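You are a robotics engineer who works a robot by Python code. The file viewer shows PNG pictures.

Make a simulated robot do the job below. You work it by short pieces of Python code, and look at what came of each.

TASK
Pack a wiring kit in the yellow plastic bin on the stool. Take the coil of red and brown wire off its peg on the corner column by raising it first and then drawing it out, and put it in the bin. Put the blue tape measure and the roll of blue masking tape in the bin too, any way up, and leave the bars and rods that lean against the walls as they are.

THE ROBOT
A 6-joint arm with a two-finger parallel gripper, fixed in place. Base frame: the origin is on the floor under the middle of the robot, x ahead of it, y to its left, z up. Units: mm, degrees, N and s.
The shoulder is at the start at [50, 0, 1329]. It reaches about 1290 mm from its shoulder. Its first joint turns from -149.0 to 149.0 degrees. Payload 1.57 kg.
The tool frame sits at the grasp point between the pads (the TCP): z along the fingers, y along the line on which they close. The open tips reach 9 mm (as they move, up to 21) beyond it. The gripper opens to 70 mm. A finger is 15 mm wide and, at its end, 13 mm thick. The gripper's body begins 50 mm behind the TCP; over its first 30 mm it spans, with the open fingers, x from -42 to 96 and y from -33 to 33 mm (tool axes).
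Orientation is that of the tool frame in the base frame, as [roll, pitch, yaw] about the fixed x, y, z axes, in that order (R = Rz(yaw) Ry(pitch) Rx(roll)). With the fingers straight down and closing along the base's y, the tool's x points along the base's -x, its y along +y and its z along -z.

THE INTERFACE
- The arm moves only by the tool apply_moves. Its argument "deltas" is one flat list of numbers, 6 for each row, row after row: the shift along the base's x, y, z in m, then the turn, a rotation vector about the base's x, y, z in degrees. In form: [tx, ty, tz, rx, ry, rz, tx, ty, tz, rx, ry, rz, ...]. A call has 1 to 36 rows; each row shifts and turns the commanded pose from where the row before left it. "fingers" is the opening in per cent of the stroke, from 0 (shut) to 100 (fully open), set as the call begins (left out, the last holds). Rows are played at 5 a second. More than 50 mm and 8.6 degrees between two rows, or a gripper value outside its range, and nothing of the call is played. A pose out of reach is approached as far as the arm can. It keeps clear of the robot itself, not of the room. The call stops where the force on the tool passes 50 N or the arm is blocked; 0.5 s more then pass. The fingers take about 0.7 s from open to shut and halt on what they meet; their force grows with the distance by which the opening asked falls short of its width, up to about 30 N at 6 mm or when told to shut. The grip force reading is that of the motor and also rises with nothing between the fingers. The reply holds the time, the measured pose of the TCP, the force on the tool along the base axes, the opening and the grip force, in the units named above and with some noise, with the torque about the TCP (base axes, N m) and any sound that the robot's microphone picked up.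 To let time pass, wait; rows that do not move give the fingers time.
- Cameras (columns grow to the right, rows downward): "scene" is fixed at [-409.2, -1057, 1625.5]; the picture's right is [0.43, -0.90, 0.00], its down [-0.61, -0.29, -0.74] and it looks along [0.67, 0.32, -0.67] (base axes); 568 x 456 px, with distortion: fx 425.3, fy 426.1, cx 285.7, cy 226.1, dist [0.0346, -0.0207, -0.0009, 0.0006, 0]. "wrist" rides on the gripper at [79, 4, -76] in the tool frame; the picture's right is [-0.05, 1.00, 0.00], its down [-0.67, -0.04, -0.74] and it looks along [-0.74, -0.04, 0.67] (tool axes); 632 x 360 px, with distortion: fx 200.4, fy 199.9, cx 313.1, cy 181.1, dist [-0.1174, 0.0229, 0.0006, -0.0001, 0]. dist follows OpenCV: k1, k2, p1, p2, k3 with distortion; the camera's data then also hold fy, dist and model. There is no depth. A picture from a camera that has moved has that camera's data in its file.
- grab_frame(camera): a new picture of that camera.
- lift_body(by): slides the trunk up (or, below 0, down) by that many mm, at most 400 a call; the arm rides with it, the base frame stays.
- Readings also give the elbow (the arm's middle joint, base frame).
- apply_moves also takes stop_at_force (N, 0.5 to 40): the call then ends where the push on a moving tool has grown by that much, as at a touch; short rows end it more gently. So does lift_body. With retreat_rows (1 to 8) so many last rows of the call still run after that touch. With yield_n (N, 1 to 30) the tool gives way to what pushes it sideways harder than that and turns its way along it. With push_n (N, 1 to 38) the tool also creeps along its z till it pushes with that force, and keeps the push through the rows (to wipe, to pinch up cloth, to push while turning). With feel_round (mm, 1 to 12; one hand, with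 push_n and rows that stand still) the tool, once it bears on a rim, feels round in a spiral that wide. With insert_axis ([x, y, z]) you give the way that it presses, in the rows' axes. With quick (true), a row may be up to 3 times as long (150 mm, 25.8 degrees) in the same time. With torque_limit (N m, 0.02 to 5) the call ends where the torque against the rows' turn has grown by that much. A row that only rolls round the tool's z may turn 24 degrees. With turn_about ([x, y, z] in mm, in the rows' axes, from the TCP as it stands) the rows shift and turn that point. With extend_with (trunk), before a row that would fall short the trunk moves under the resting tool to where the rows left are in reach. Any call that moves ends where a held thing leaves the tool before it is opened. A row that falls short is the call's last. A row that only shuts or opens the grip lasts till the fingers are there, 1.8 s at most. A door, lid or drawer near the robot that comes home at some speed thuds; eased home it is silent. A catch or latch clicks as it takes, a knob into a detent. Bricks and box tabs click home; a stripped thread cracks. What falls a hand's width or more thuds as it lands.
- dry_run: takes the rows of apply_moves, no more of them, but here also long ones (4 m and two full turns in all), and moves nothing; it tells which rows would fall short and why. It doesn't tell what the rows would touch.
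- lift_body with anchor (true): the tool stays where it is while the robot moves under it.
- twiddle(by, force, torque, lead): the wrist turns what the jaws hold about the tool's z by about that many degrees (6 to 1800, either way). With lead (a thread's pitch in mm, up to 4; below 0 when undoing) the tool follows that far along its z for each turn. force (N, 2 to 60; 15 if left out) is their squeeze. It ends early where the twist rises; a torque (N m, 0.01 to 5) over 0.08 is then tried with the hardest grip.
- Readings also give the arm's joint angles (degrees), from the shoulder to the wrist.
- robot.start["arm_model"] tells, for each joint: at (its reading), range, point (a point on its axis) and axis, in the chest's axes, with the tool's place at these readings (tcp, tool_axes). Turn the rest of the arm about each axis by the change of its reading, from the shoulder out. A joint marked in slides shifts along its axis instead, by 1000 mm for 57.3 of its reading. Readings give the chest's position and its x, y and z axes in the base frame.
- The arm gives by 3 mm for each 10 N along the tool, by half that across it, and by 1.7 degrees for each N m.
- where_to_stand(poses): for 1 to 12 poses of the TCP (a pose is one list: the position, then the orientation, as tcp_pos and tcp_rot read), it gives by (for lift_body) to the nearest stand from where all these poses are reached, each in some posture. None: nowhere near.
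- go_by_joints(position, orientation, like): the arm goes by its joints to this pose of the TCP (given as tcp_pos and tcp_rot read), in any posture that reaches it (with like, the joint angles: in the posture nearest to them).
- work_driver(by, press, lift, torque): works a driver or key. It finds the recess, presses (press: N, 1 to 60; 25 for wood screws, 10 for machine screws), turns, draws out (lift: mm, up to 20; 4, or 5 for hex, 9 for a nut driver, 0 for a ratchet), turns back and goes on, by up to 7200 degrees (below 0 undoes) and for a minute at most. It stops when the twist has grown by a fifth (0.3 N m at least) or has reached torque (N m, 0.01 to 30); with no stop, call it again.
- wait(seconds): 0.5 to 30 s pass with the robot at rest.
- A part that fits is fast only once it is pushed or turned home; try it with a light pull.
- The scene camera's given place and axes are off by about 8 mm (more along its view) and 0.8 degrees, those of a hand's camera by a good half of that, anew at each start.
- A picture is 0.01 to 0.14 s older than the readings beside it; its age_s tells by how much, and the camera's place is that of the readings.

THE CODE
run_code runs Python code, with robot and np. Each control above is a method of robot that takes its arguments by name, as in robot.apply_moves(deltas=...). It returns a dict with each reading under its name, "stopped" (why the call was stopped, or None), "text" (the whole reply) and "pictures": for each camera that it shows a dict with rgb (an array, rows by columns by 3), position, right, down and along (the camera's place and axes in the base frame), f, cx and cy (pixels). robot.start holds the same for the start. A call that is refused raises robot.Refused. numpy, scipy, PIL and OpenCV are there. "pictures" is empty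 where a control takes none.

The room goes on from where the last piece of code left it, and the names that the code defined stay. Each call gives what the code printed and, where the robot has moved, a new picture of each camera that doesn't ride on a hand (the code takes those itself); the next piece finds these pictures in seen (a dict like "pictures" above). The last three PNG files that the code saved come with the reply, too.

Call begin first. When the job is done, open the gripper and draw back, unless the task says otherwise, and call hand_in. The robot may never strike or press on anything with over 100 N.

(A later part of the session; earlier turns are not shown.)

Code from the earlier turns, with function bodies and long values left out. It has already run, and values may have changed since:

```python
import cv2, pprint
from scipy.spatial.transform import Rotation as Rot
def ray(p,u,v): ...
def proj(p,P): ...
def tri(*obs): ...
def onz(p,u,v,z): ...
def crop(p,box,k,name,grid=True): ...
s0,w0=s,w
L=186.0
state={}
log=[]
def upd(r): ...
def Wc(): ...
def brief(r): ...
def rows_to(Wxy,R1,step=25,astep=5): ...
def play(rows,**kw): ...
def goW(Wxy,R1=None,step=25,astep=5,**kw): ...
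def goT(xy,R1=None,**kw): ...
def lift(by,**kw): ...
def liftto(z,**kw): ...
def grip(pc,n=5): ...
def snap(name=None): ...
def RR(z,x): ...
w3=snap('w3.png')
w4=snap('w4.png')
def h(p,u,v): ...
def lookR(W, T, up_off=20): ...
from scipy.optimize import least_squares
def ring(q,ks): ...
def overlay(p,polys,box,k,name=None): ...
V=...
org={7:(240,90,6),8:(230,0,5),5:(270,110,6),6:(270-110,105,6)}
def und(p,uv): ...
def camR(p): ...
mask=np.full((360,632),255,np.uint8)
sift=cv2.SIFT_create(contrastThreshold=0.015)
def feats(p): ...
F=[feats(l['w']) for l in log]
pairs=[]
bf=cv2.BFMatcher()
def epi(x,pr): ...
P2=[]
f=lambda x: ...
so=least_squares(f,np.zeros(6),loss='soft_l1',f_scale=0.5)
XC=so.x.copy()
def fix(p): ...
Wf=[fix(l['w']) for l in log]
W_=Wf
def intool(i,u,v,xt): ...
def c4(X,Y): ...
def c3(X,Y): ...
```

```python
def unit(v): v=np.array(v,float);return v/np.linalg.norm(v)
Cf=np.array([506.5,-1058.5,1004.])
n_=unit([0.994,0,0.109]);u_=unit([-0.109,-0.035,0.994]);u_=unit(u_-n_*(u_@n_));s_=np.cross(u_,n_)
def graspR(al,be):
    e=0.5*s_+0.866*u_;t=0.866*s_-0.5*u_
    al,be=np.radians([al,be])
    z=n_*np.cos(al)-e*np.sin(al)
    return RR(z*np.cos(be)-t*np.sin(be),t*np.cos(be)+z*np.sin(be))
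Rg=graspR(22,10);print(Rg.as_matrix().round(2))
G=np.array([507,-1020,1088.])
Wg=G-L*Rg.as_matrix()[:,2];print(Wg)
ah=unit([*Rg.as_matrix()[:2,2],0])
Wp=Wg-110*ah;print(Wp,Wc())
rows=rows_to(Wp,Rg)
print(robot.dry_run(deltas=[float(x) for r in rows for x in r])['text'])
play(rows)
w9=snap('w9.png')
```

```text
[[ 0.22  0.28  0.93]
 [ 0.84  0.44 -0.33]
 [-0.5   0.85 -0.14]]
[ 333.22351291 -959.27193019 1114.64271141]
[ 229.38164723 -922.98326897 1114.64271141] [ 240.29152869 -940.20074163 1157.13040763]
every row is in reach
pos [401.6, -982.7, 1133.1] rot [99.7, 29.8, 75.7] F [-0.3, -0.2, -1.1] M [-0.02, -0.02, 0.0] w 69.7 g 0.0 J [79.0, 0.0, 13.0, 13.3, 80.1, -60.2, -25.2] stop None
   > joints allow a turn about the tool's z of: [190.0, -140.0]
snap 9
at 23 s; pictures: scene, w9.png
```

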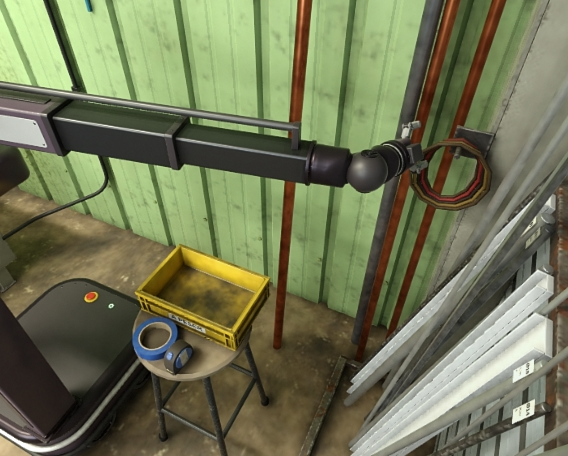

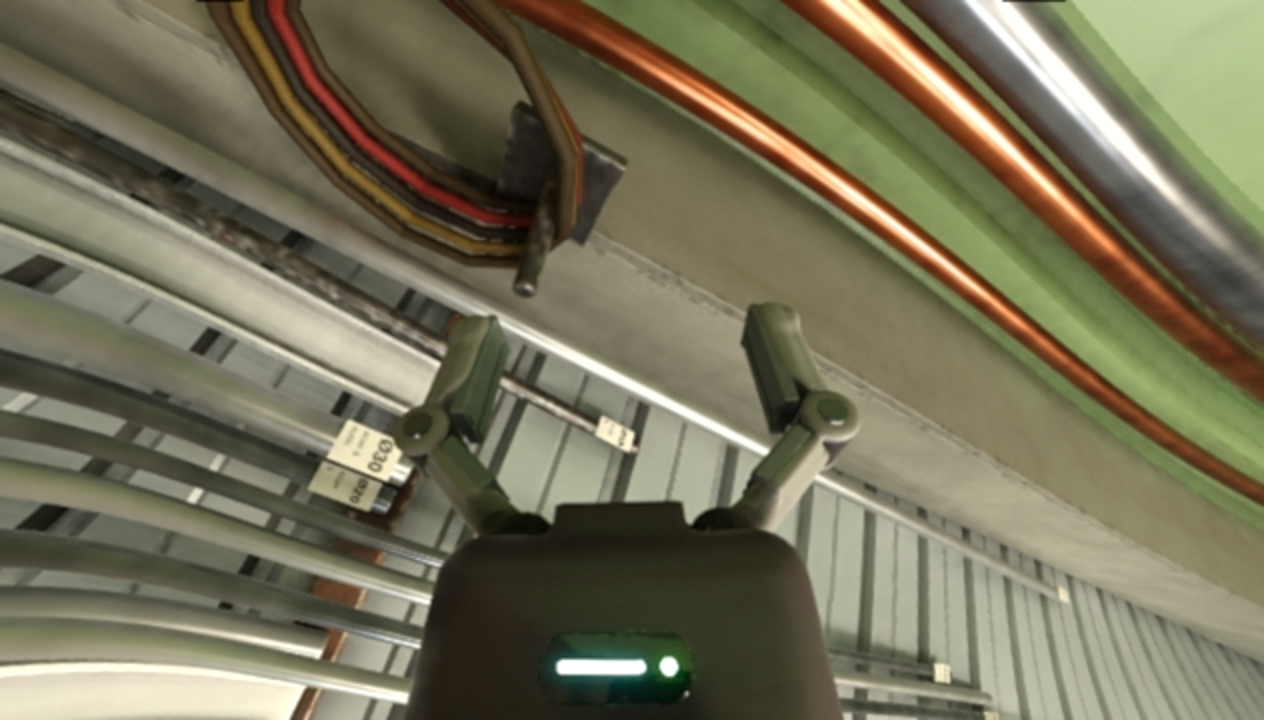

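```python
lift(70)
goW(Wg-40*ah,Rg)
w10=snap()
goW(Wg-90*ah,Rg)
liftto(G[2])
w11=snap()
for i in (9,10,11): Wf.append(fix(log[i]['w']))
crop(w9,(180,20,330,160),7,'a.png');crop(w10,(120,0,290,170),6,'b.png');crop(w11,(230,20,380,180),6,'c.png')
```

```text
pos [401.2, -982.5, 1202.9] rot [99.7, 29.9, 75.6] F [0.2, -0.2, 0.2] M [-0.03, -0.01, -0.01] w 69.7 g 0.0 J [79.0, 0.0, 13.0, 13.2, 80.3, -60.1, -25.4] stop None
pos [469.5, -1006.1, 1203.8] rot [99.6, 30.0, 75.4] F [0.5, 0.4, -0.2] M [0.01, 0.0, 0.01] w 69.7 g 0.1 J [75.4, 0.0, 14.1, 14.4, 80.2, -56.6, -24.8] stop None
   > joints allow a turn about the tool's z of: [190.0, -140.0]
snap 10
pos [422.2, -989.8, 1203.9] rot [99.3, 30.0, 75.9] F [-0.1, -0.1, 1.0] M [-0.02, -0.01, 0.04] w 69.7 g 0.0 J [77.9, 0.0, 13.4, 13.6, 80.6, -59.5, -25.5] stop None
   > joints allow a turn about the tool's z of: [190.0, -140.0]
pos [424.1, -991.5, 1087.9] rot [99.3, 30.0, 75.9] F [0.1, 0.0, 0.0] M [-0.02, 0.01, 0.02] w 69.7 g 0.0 J [77.9, 0.0, 13.4, 13.6, 80.6, -59.5, -25.5] stop None
snap 11
at 29 s; pictures: scene, a.png, b.png, c.png
```

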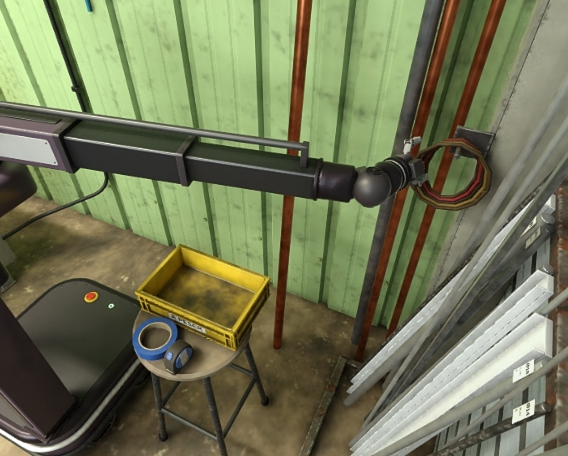

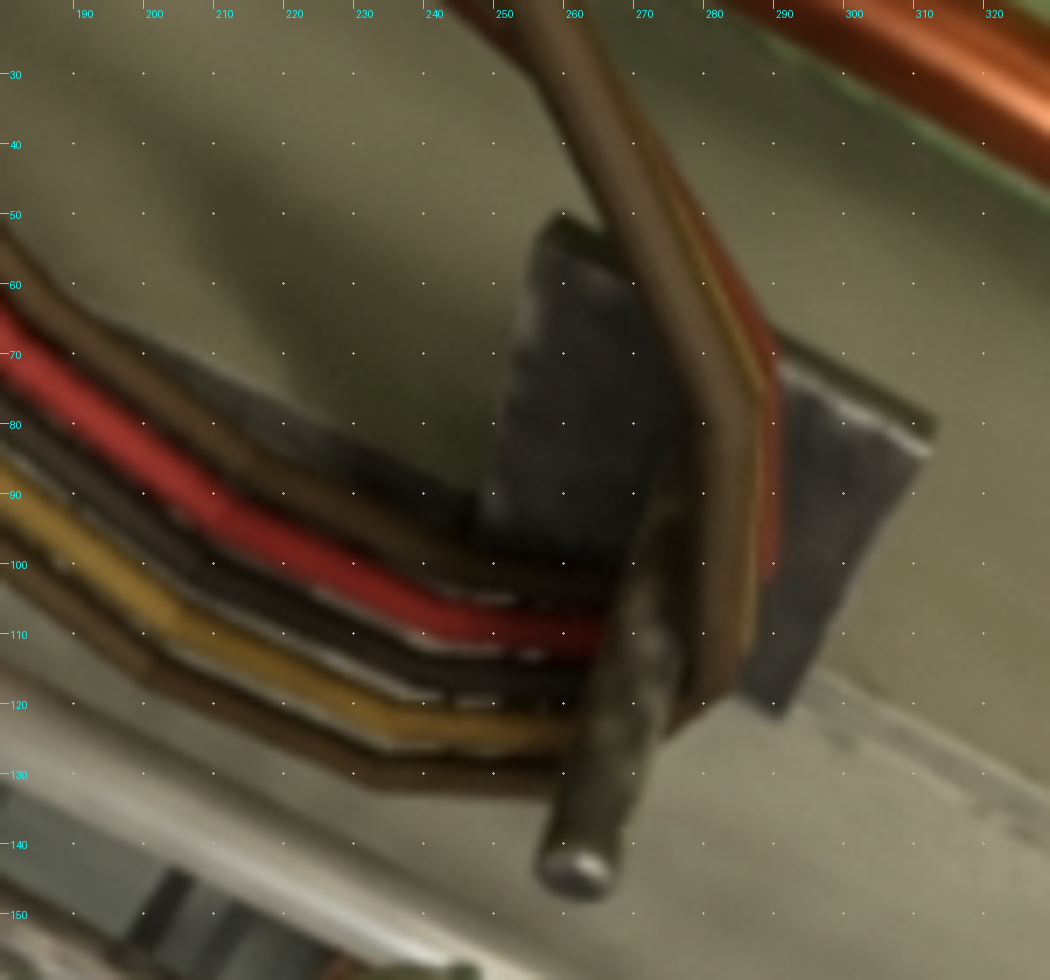

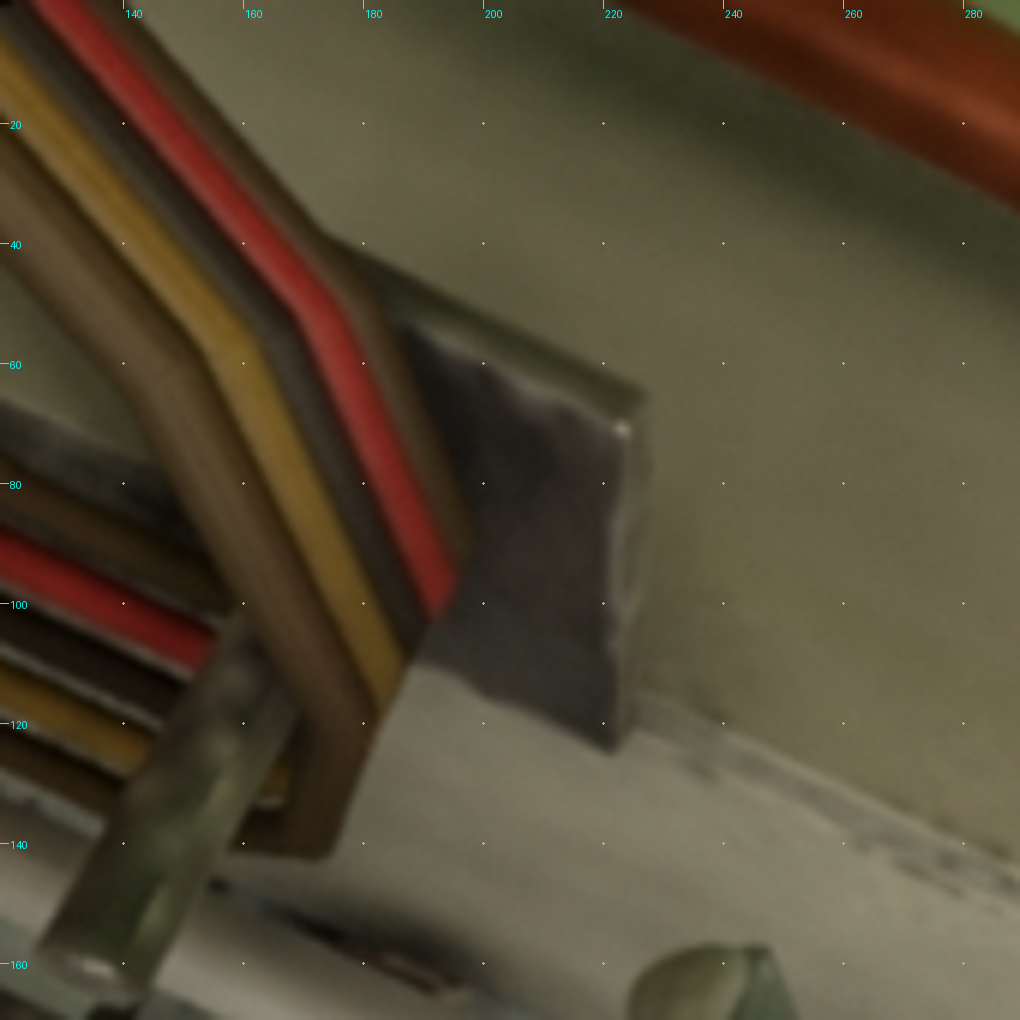

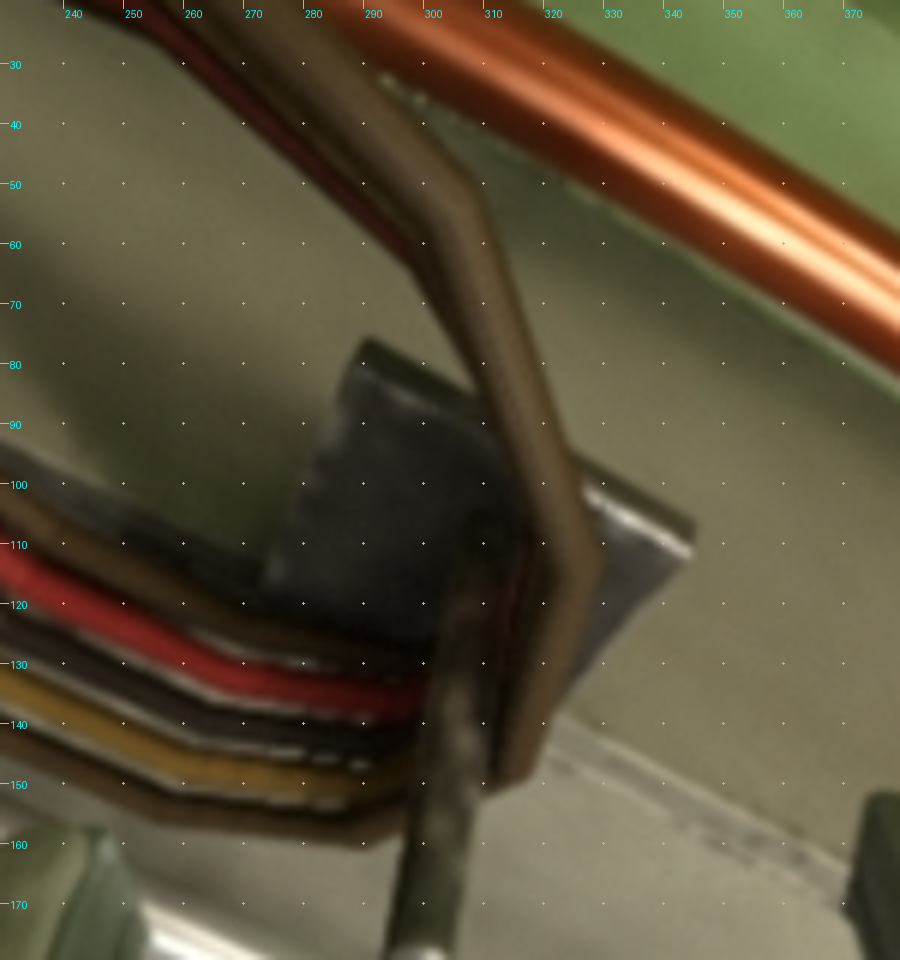

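```python
o9=lambda X,Y:(Wf[9],180+X/7-.5,20+Y/7-.5)
o10=lambda X,Y:(Wf[10],120+X/6-.5,Y/6-.5)
o11=lambda X,Y:(Wf[11],230+X/6-.5,20+Y/6-.5)
o8=lambda X,Y:(Wf[8],230+X/5-.5,Y/5-.5)
print('front v4',tri(o9(730,410),o10(160,380),o11(578,560),o8(590,860)))
print('front v3',tri(o9(715,680),o10(340,730),o11(515,770),o8(395,895)))
print('yellow v4',tri(o9(742,392),o10(228,350),o8(572,828)))
print('red v4',tri(o9(757,355),o10(320,312),o8(555,800)))
print('front v5',tri(o11(460,200),o8(760,700)))
print('peg tip',tri(o9(577,872),o10(95,960),(Wf[8],291,187.5),(Wf[5],294,229)))
print('plate TL',tri(o9(928,452),o10(622,430),o11(690,552)))
print('plate BL',tri(o9(543,248),o11(352,372),(Wf[8],336,131)))
for nm,a,b in [('front v2',(375,778),(350,835)),('yel v2',(395,722),(350,790)),('red v2',(440,620),(385,705)),('back v2',(455,572),(395,660))]:
    print(nm,o9(*a)[1:],o11(*b)[1:])
```

```text
front v4 (array([  495.7, -1014.9,  1091.7]), [1.2, 0.7, 1.2, 1.8])
front v3 (array([  493. , -1061.6,  1103.6]), [0.4, 0.4, 1.9, 2.1])
yellow v4 (array([  509.4, -1023.1,  1088.5]), [2.2, 0.2, 2.1])
red v4 (array([  528.3, -1032.3,  1086.1]), [2.5, 0.8, 1.7])
front v5 (array([ 501.5, -980. , 1056.8]), [1.3, 1.3])
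peg tip (array([  451.8, -1060.5,  1098.4]), [1.3, 1.4, 0.4, 0.8])
plate TL (array([  539.8, -1041.7,  1118.4]), [1.2, 1.1, 0.6])
plate BL (array([  537.7, -1041.3,  1051. ]), [0.9, 0.9, 1.8])
front v2 (233.07142857142856, 130.64285714285714) (287.8333333333333, 158.66666666666666)
yel v2 (235.92857142857144, 122.64285714285714) (287.8333333333333, 151.16666666666666)
red v2 (242.35714285714286, 108.07142857142857) (293.6666666666667, 137.0)
back v2 (244.5, 101.21428571428571) (295.3333333333333, 129.5)
at 29 s; pictures: none, as the robot has not moved
```

```python
Rg=graspR(25,12);print(Rg.as_matrix().round(2))
G=np.array([506.8,-1020.5,1089.7])
ah=unit([*Rg.as_matrix()[:2,2],0])
goT(G-85*ah,Rg,fingers=62)
liftto(G[2]+3)
goT(G-38*ah,Rg,step=10,stop_at_force=5)
w12=snap();Wf.append(fix(w12))
strip=np.array([[495.7,-1014.9,1091.7],[509.4,-1023.1,1088.5],[528.3,-1032.3,1086.1]])
overlay(Wf[12],[(strip,(0,255,0)),(np.array([G,G+Rg.apply([0,0,19])]),(255,255,0)),(np.array([state['p'],state['p']+state['R'].apply([0,0,60])]),(0,255,255))],(180,20,450,280),4,'a.png');
```

```text
[[ 0.25  0.33  0.91]
 [ 0.82  0.43 -0.38]
 [-0.51  0.84 -0.17]]
pos [428.8, -987.6, 1081.7] rot [101.0, 30.9, 72.8] F [0.3, 1.0, 0.6] M [-0.01, 0.0, -0.01] w 43.7 g 0.0 J [77.1, 0.0, 13.1, 13.3, 78.4, -54.7, -24.6] stop None
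   > joints allow a turn about the tool's z of: [190.0, -140.0]
pos [427.7, -986.9, 1094.3] rot [101.3, 31.0, 73.0] F [0.3, 0.3, -0.1] M [0.0, 0.01, 0.02] w 43.7 g 0.0 J [77.1, 0.0, 13.1, 13.3, 78.1, -54.8, -24.4] stop None
pos [472.2, -1007.5, 1093.2] rot [101.5, 30.8, 73.5] F [0.4, -0.7, 0.5] M [0.02, -0.03, -0.03] w 43.7 g 0.0 J [74.9, 0.0, 13.9, 14.1, 77.7, -53.1, -23.9] stop None
   > joints allow a turn about the tool's z of: [190.0, -140.0]
snap 12
at 32 s; pictures: scene, a.png
```

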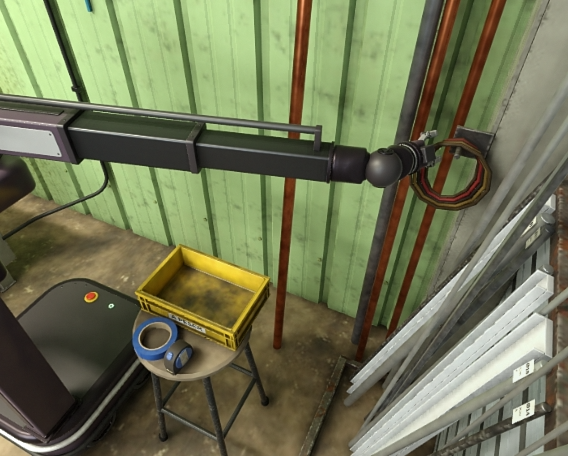

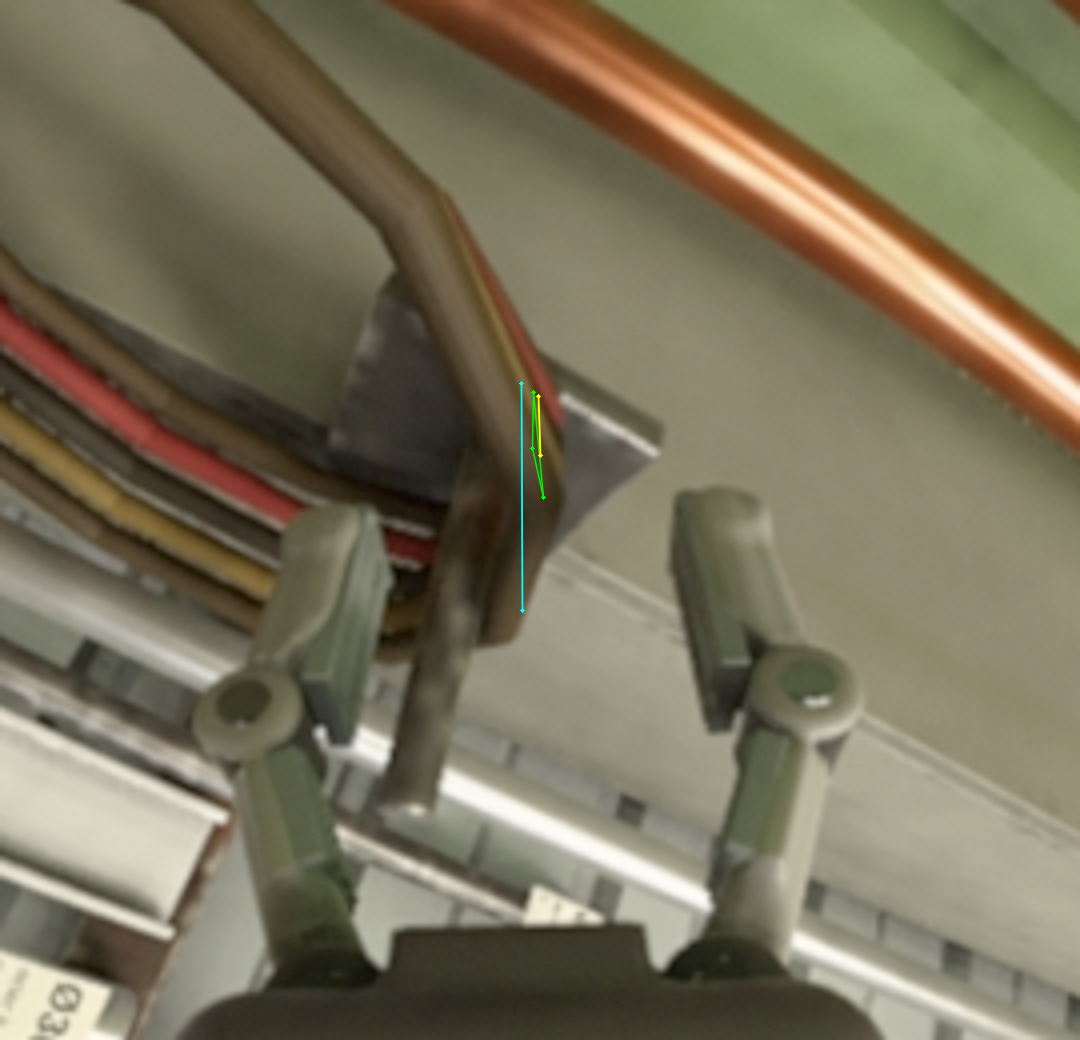

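```python
goT(G-18*ah,Rg,step=8,stop_at_force=4)
liftto(G[2],stop_at_force=4)
goT(G,Rg,step=6,stop_at_force=4)
w13=snap();Wf.append(fix(w13))
print(state['R'].inv().apply(strip-state['p']).round(1))
overlay(Wf[13],[(strip,(0,255,0)),(np.array([state['p']-state['R'].apply([0,0,15]),state['p']+state['R'].apply([0,0,19])]),(0,255,255))],(180,20,450,280),4,'a.png');
```

```text
pos [489.8, -1012.4, 1093.7] rot [101.3, 30.9, 73.6] F [-0.5, -0.9, -0.6] M [-0.02, -0.03, -0.01] w 43.7 g 0.1 J [74.0, 0.0, 14.2, 14.4, 77.7, -52.2, -23.8] stop None
   > joints allow a turn about the tool's z of: [190.0, -140.0]
pos [489.6, -1013.2, 1089.5] rot [101.3, 30.9, 73.6] F [-0.7, -0.1, 0.1] M [-0.04, 0.06, 0.01] w 43.7 g 0.1 J [74.0, 0.0, 14.2, 14.4, 77.7, -52.2, -23.7] stop None
pos [507.8, -1020.3, 1089.7] rot [101.4, 30.9, 73.5] F [-0.3, 0.0, -0.6] M [0.02, 0.0, 0.0] w 43.7 g 0.0 J [73.1, 0.0, 14.6, 14.8, 77.4, -51.4, -23.4] stop None
   > joints allow a turn about the tool's z of: [190.0, -150.0]
snap 13
[[  0.5  -0.  -13.4]
 [ -1.3  -1.7   2.7]
 [ -3.   -1.3  23.8]]
at 36 s; pictures: scene, a.png
```

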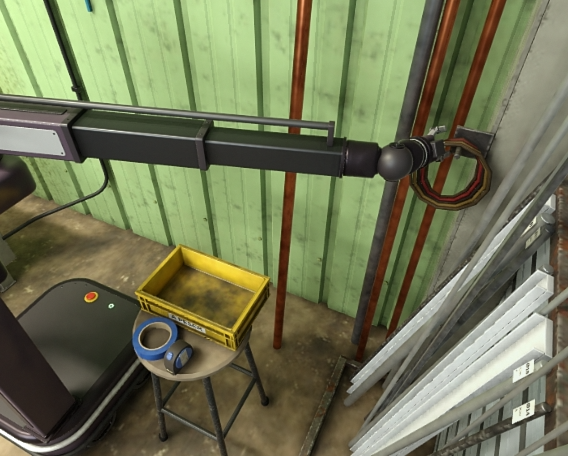

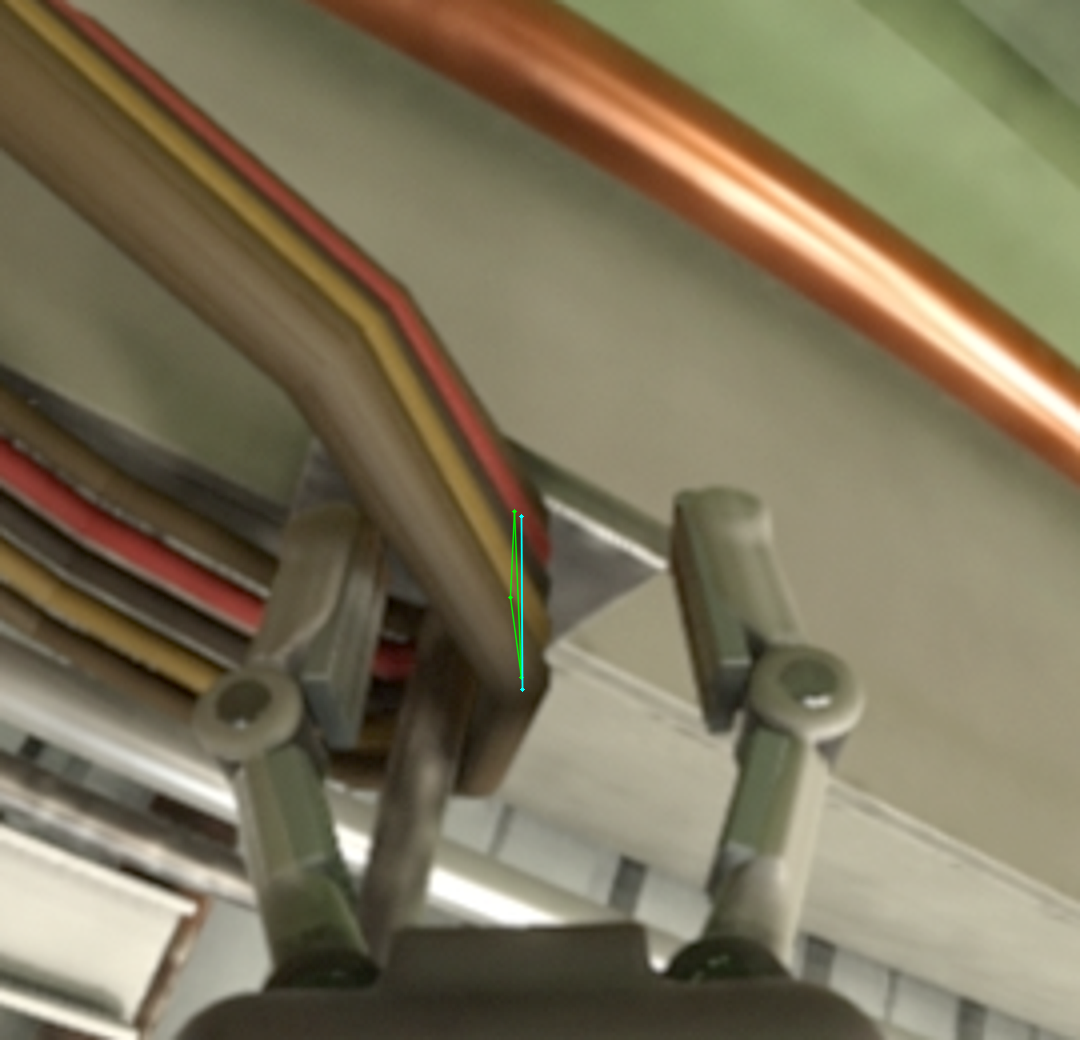

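```python
grip(30,3)
grip(0,6)
r=upd(robot.wait(seconds=1));brief(r)
w14=snap();Wf.append(fix(w14))
overlay(Wf[14],[(strip,(0,255,0))],(100,0,450,280),3,'a.png');
```

```text
pos [507.0, -1019.7, 1089.6] rot [101.5, 30.8, 73.1] F [0.0, 0.3, -0.5] M [0.0, 0.0, -0.01] w 20.9 g 0.1 J [73.1, 0.0, 14.5, 14.7, 77.3, -50.9, -23.3] stop None
   > mean force: [-0.1, 0.16, -0.01]
   > joints allow a turn about the tool's z of: [190.0, -150.0]
pos [507.0, -1020.1, 1089.8] rot [101.5, 31.2, 73.1] F [0.9, -1.9, 3.6] M [-0.16, 0.07, 0.04] w 12.5 g 29.6 J [73.1, 0.0, 14.5, 14.7, 77.3, -50.8, -23.6] stop None
   > mean force: [0.39, -1.19, 2.28]
   > joints allow a turn about the tool's z of: [190.0, -150.0]
pos [507.0, -1020.1, 1089.8] rot [101.5, 31.2, 73.1] F [0.4, -1.6, 3.2] M [-0.17, 0.07, 0.0] w 12.5 g 29.4 J [73.1, 0.0, 14.5, 14.7, 77.3, -50.8, -23.6] stop None
   > mean force: [0.62, -1.47, 3.39]
snap 14
at 39 s; pictures: scene, a.png
```

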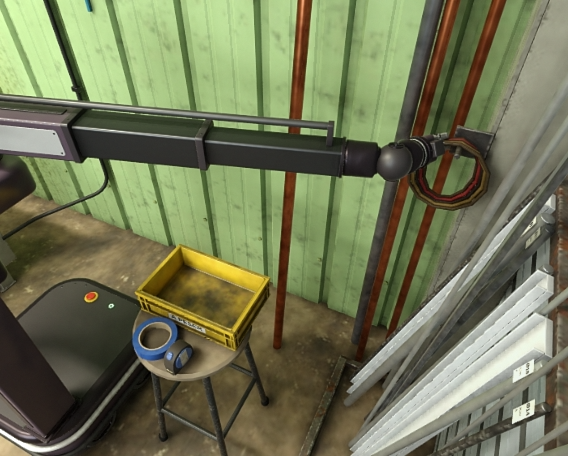

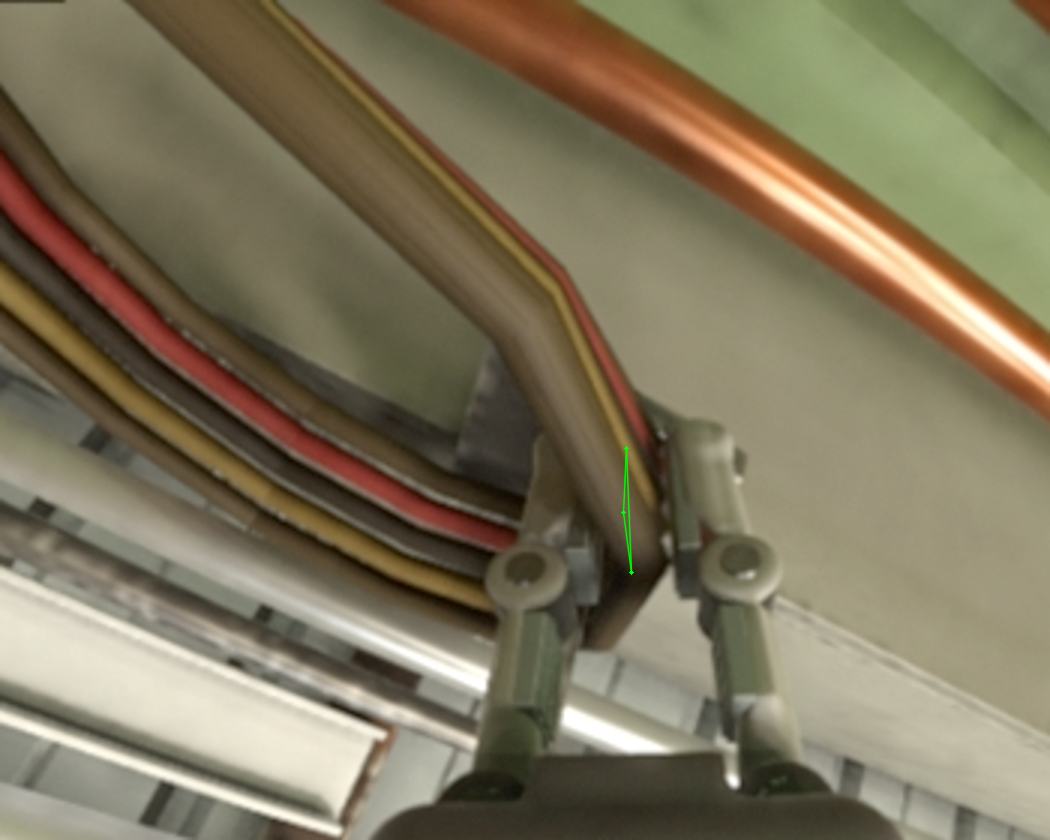

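```python
lift(35,stop_at_force=18)
r=upd(robot.wait(seconds=1));brief(r)
w15=snap('a.png');Wf.append(fix(w15))
crop(log[15]['s'],(390,100,520,230),7,'b.png')
```

```text
pos [507.1, -1019.9, 1123.2] rot [101.2, 30.7, 73.0] F [0.5, 0.1, -5.0] M [0.13, 0.07, 0.0] w 11.3 g 30.1 J [73.1, 0.0, 14.5, 14.7, 77.5, -51.0, -23.2] stop None
pos [507.1, -1019.9, 1123.2] rot [101.2, 30.7, 73.0] F [0.4, -0.2, -4.4] M [0.1, 0.12, -0.03] w 11.3 g 29.9 J [73.1, 0.0, 14.5, 14.7, 77.5, -51.0, -23.2] stop None
   > mean force: [-0.13, 0.09, -4.92]
snap 15
at 43 s; pictures: scene, a.png, b.png
```

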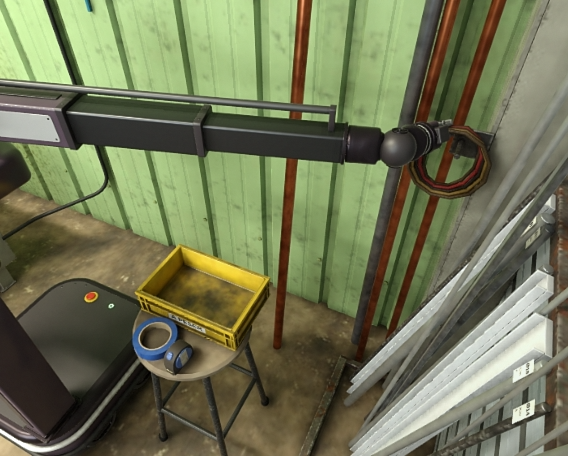

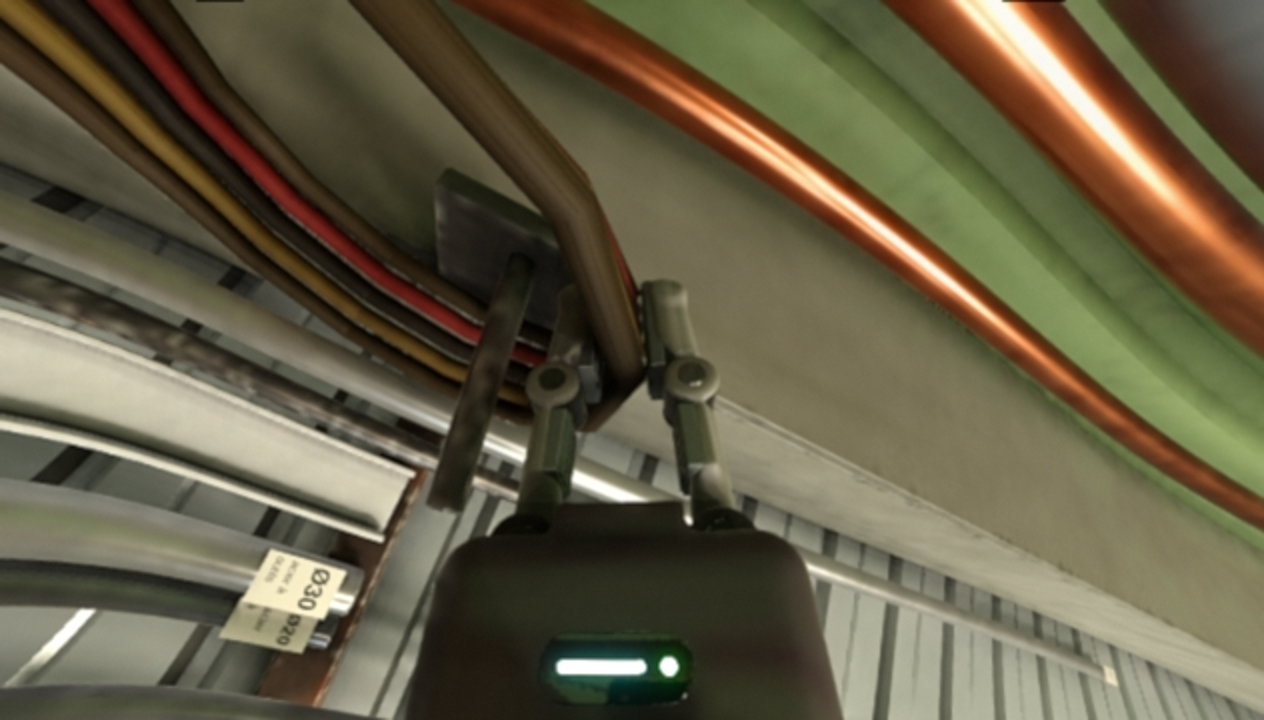

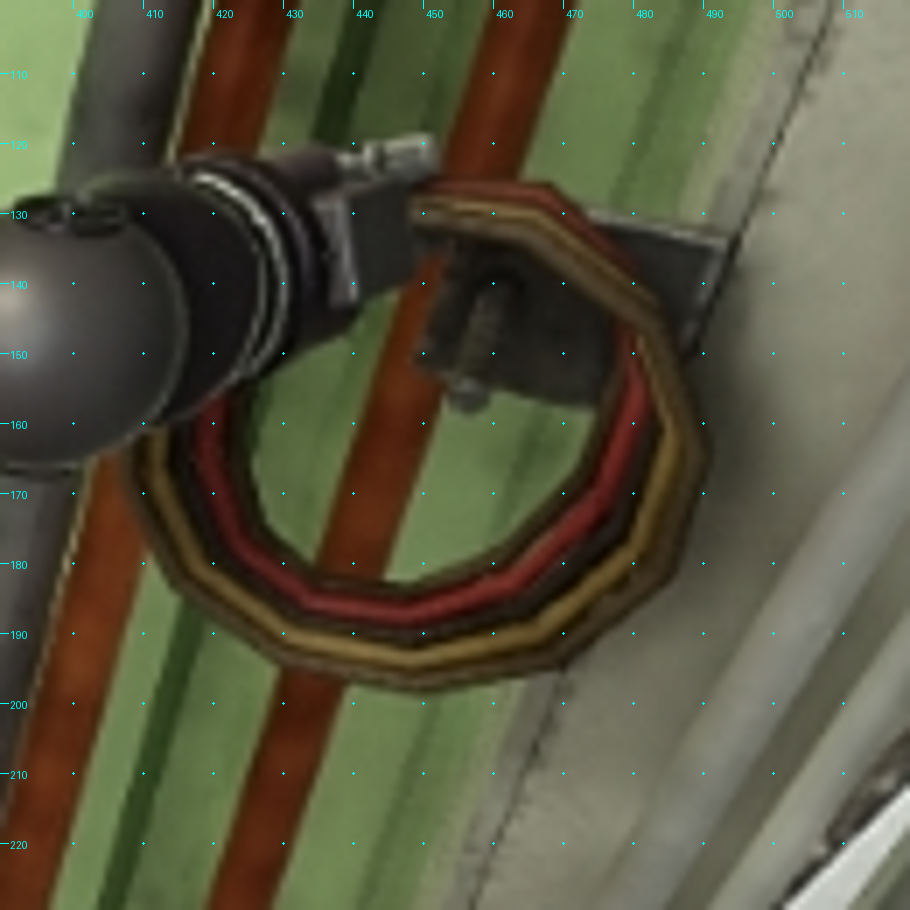

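```python
lift(12,stop_at_force=8)
p=state['p'].copy()
goT(p+[-130,0,0],step=10,stop_at_force=5)
r=upd(robot.wait(seconds=0.5));brief(r)
w16=snap('a.png');Wf.append(fix(w16))
crop(log[16]['s'],(370,100,520,250),6,'b.png')
```

```text
pos [506.0, -1020.6, 1135.4] rot [101.6, 30.6, 73.1] F [-0.2, -0.3, -5.9] M [0.19, 0.15, -0.07] w 11.3 g 29.4 J [73.1, 0.0, 14.5, 14.7, 77.1, -51.0, -22.9] stop None
pos [377.4, -1020.7, 1135.4] rot [101.2, 30.6, 73.1] F [0.7, -0.7, -5.1] M [0.09, 0.08, 0.03] w 11.3 g 29.6 J [80.6, 0.0, 13.7, 13.9, 78.6, -58.3, -25.1] stop None
   > joints allow a turn about the tool's z of: [190.0, -140.0]
pos [377.5, -1020.7, 1135.4] rot [101.2, 30.6, 73.1] F [-0.6, 0.4, -5.5] M [0.13, 0.08, 0.0] w 11.3 g 29.5 J [80.6, 0.0, 13.7, 13.9, 78.6, -58.3, -25.1] stop None
   > mean force: [-0.16, -0.52, -4.6]
snap 16
at 51 s; pictures: scene, a.png, b.png
```

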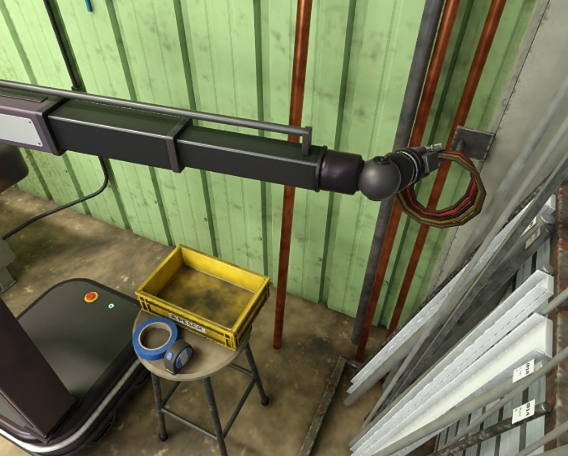

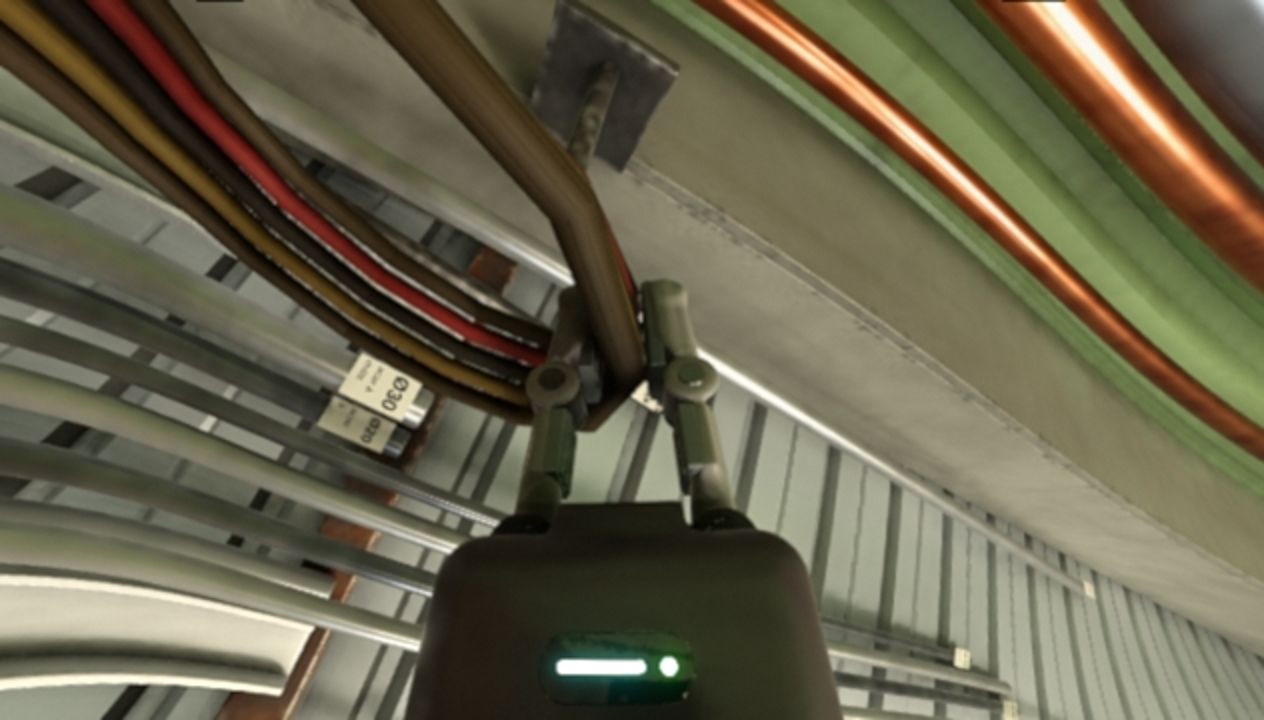

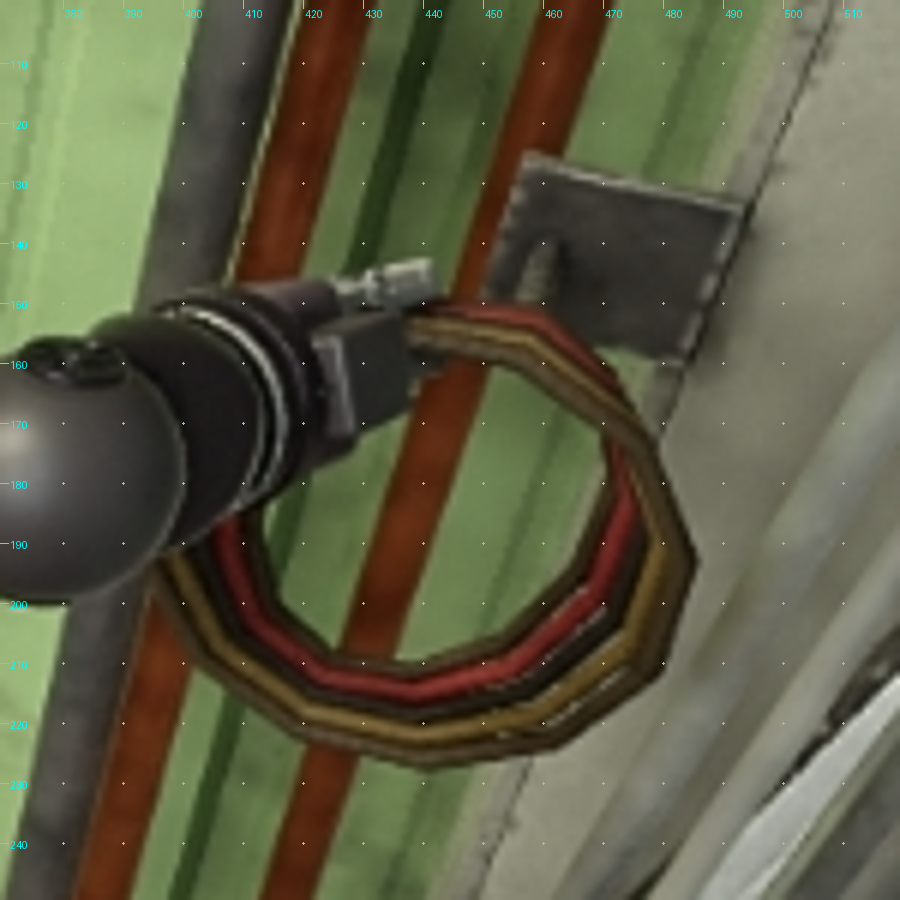

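```python
goT([300,-860],step=15,stop_at_force=8)
goT([230,-620],step=15)
w17=snap();Wf.append(fix(w17))
P3=np.array([[273.5,-398.5,707],[273.5,-699,707],[72.7,-699.3,707],[72.4,-399,707],[539.8,-1041.7,1118.4],[452,-1060.7,1098.6],[538,-1041.5,1051],[538.5,-1116.9,1119],log[0]['W'],log[16]['W'],log[15]['W'],[-31,-586,690],[13.6,-499,653]])
uv=np.array([[179,243.5],[269.7,277.2],[233,332.7],[134.3,291.5],[457,125],[456.5,155.7],[449.3,150.3],[493.3,134],[247.7,69.3],[377.5,178],[395,145],[168.5,355.3],[154.5,335.5]])
def adj(p,x):
    q=dict(p);R=camR(p);q['position']=p['position']+R@x[:3];R2=R@Rot.from_rotvec(np.radians(x[3:])).as_matrix()
    q['right'],q['down'],q['along']=R2.T;return q
so=least_squares(lambda x:np.r_[(proj(adj(s0,x),P3)-uv).ravel(),x[:3]/20],np.zeros(6));XS=so.x;print(XS.round(2),so.fun.round(1))
fs=lambda p:adj(p,XS)
crop(log[17]['s'],(140,60,300,220),6,'b.png');crop(w17,(0,0,380,240),3,'a.png')
```

```text
pos [299.5, -857.3, 1135.9] rot [101.4, 30.6, 73.1] F [0.6, -0.2, -4.8] M [0.14, 0.06, 0.01] w 11.3 g 30.3 J [84.2, 0.0, 8.8, 9.0, 78.9, -61.9, -25.8] stop None
   > joints allow a turn about the tool's z of: [190.0, -140.0]
pos [229.2, -619.7, 1136.4] rot [101.2, 30.8, 72.9] F [0.0, 0.2, -5.8] M [0.13, 0.1, -0.02] w 11.3 g 29.6 J [88.9, 0.0, 1.9, 2.1, 79.5, -66.5, -27.1] stop None
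   > joints allow a turn about the tool's z of: [200.0, -140.0]
snap 17
[ 1.35  8.97 20.45 -0.95  0.46 -0.31] [ 0.1 -0.7  0.2 -0.6 -0.2  1.3 -0.4  0.3 -0.1  0.6  0.2 -0.7 -0.9  1.4
 -0.7 -0.8 -1.4 -0.7  1.2 -0.4  0.9  1.5  1.1 -0.6  0.2 -0.6  0.1  0.4
  1. ]
at 62 s; pictures: scene, b.png, a.png
```

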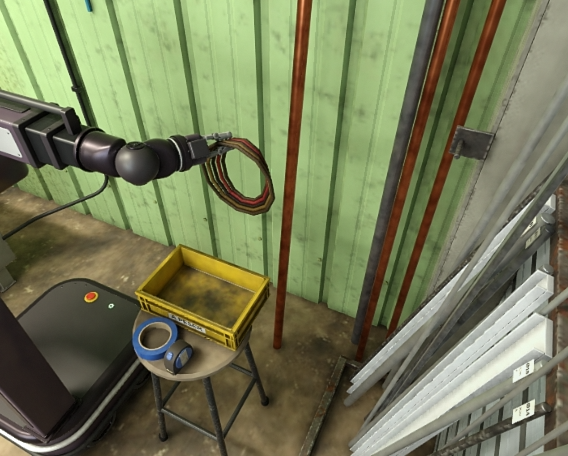

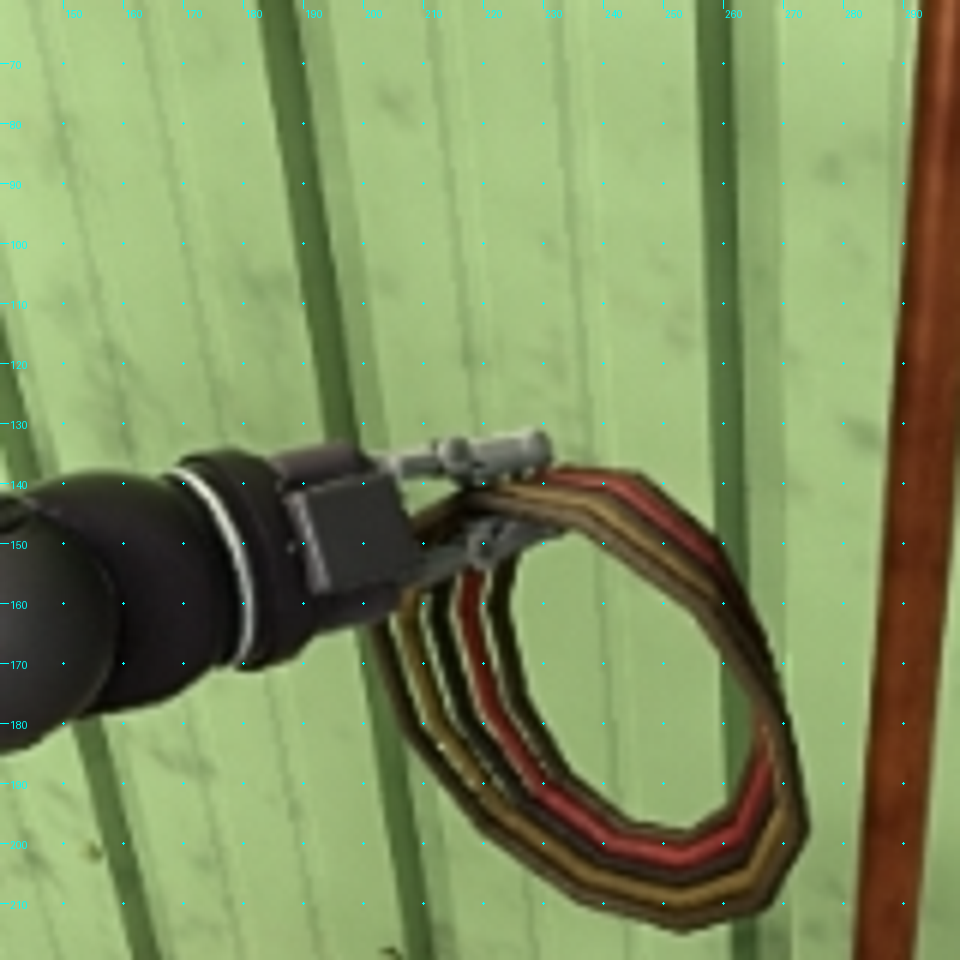

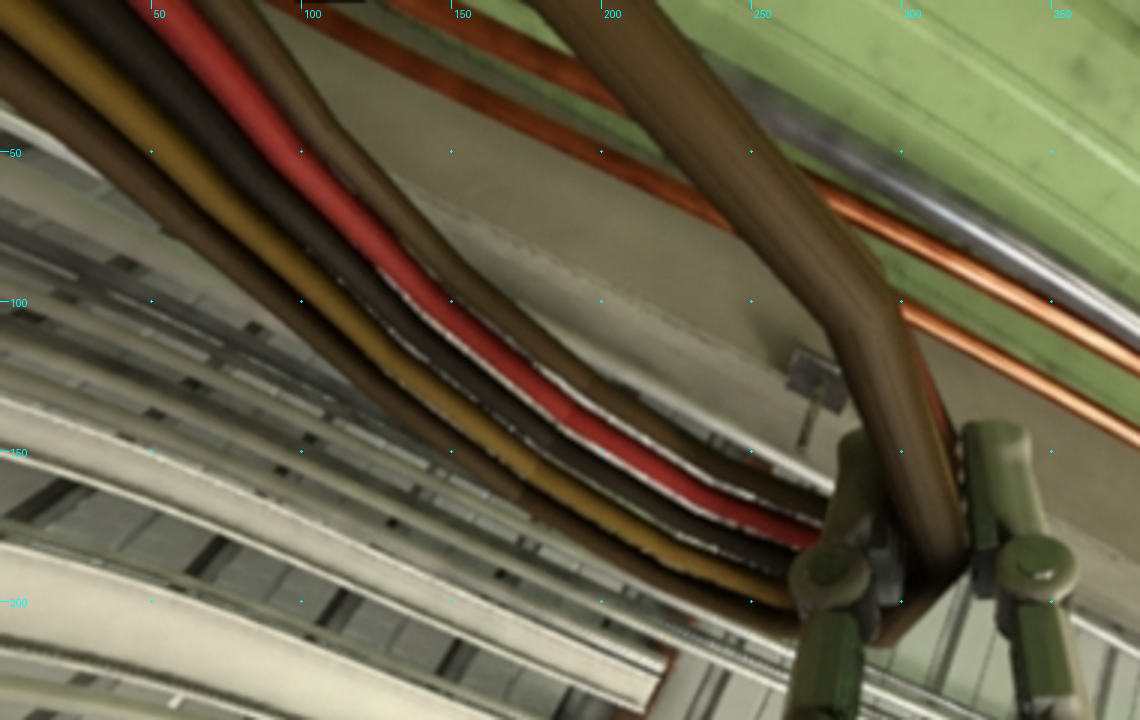

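```python
def loop(i,ks,m):
    a=np.radians(30*np.array(ks));n,sa,sb,cu=m[i]
    return np.c_[n+0*a,-sa*np.cos(a),cu+sb*np.sin(a)]
idx={'front':0,'yellow':1,'red':3,'back':4}
OB=[]
for nm in V:
    for i in V[nm]:
        for k,(X,Y) in V[nm][i].items():
            OB.append((Wf[i],org[i][0]+X/org[i][2]-.5,org[i][1]+Y/org[i][2]-.5,idx[nm],k))
for o,li,k in [(o9(730,410),0,4),(o10(160,380),0,4),(o11(578,560),0,4),(o9(715,680),0,3),(o10(340,730),0,3),(o11(515,770),0,3),(o10(228,350),1,4),(o10(320,312),3,4),(o10(352,280),4,4),(o11(460,200),0,5),
  (o9(375,778),0,1),(o9(395,722),1,1),(o9(440,620),3,1),(o9(455,572),4,1),(o9(152,668),0,0),(o9(178,612),1,0),(o9(222,510),3,0),(o9(245,462),4,0),(o10(440,590),3,3),(o10(458,545),4,3)]:
    OB.append((*o,li,k))
def mk(x):
    m0=np.array([0,x[6],x[7],0]);m4=x[8:12]
    return np.array([m0+(m4-m0)*t for t in (0,.25,.5,.75,1)])+np.outer([0,.75,1,.75,0],x[12:16])
def res(x):
    m=mk(x);R=Rot.from_rotvec(np.radians(x[3:6]))
    return np.concatenate([proj(p,x[:3]+R.apply(loop(li,[k],m)))[0]-[u,v] for p,u,v,li,k in OB])
so=least_squares(res,[506,-1058,1004,2,-6,0,89,99,36,58,85,5,0,0,0,0],loss='soft_l1');print(so.x.round(1),np.median(np.abs(so.fun)),np.abs(so.fun).max())
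M=mk(so.x);print(M.round(1));xh=so.x[:6].copy()
def coilpolys(C,R): return [(C+R.apply(loop(i,range(12),M)),c) for i,c in [(0,(0,255,0)),(1,(255,255,0)),(3,(0,255,255)),(4,(255,0,255))]]
pl=coilpolys(xh[:3],Rot.from_rotvec(np.radians(xh[3:])))
overlay(Wf[9],pl,(90,0,330,160),4,'a.png');overlay(Wf[8],pl,(230,0,410,200),5,'b.png');
```

```text
[ 5.0580e+02 -1.0581e+03  1.0040e+03  1.6000e+00 -6.7000e+00 -9.0000e-01
  9.0300e+01  1.0040e+02  3.2700e+01  5.8000e+01  9.1900e+01  7.0000e-01
  2.0000e-01 -1.0000e+00 -1.9000e+00 -2.0000e-01] 0.6223441090999842 6.226789986235552
[[ 0.000e+00  9.030e+01  1.004e+02  0.000e+00]
 [ 8.300e+00  8.150e+01  9.680e+01 -0.000e+00]
 [ 1.660e+01  7.320e+01  9.420e+01  1.000e-01]
 [ 2.470e+01  6.530e+01  9.260e+01  3.000e-01]
 [ 3.270e+01  5.800e+01  9.190e+01  7.000e-01]]
at 62 s; pictures: a.png, b.png
```

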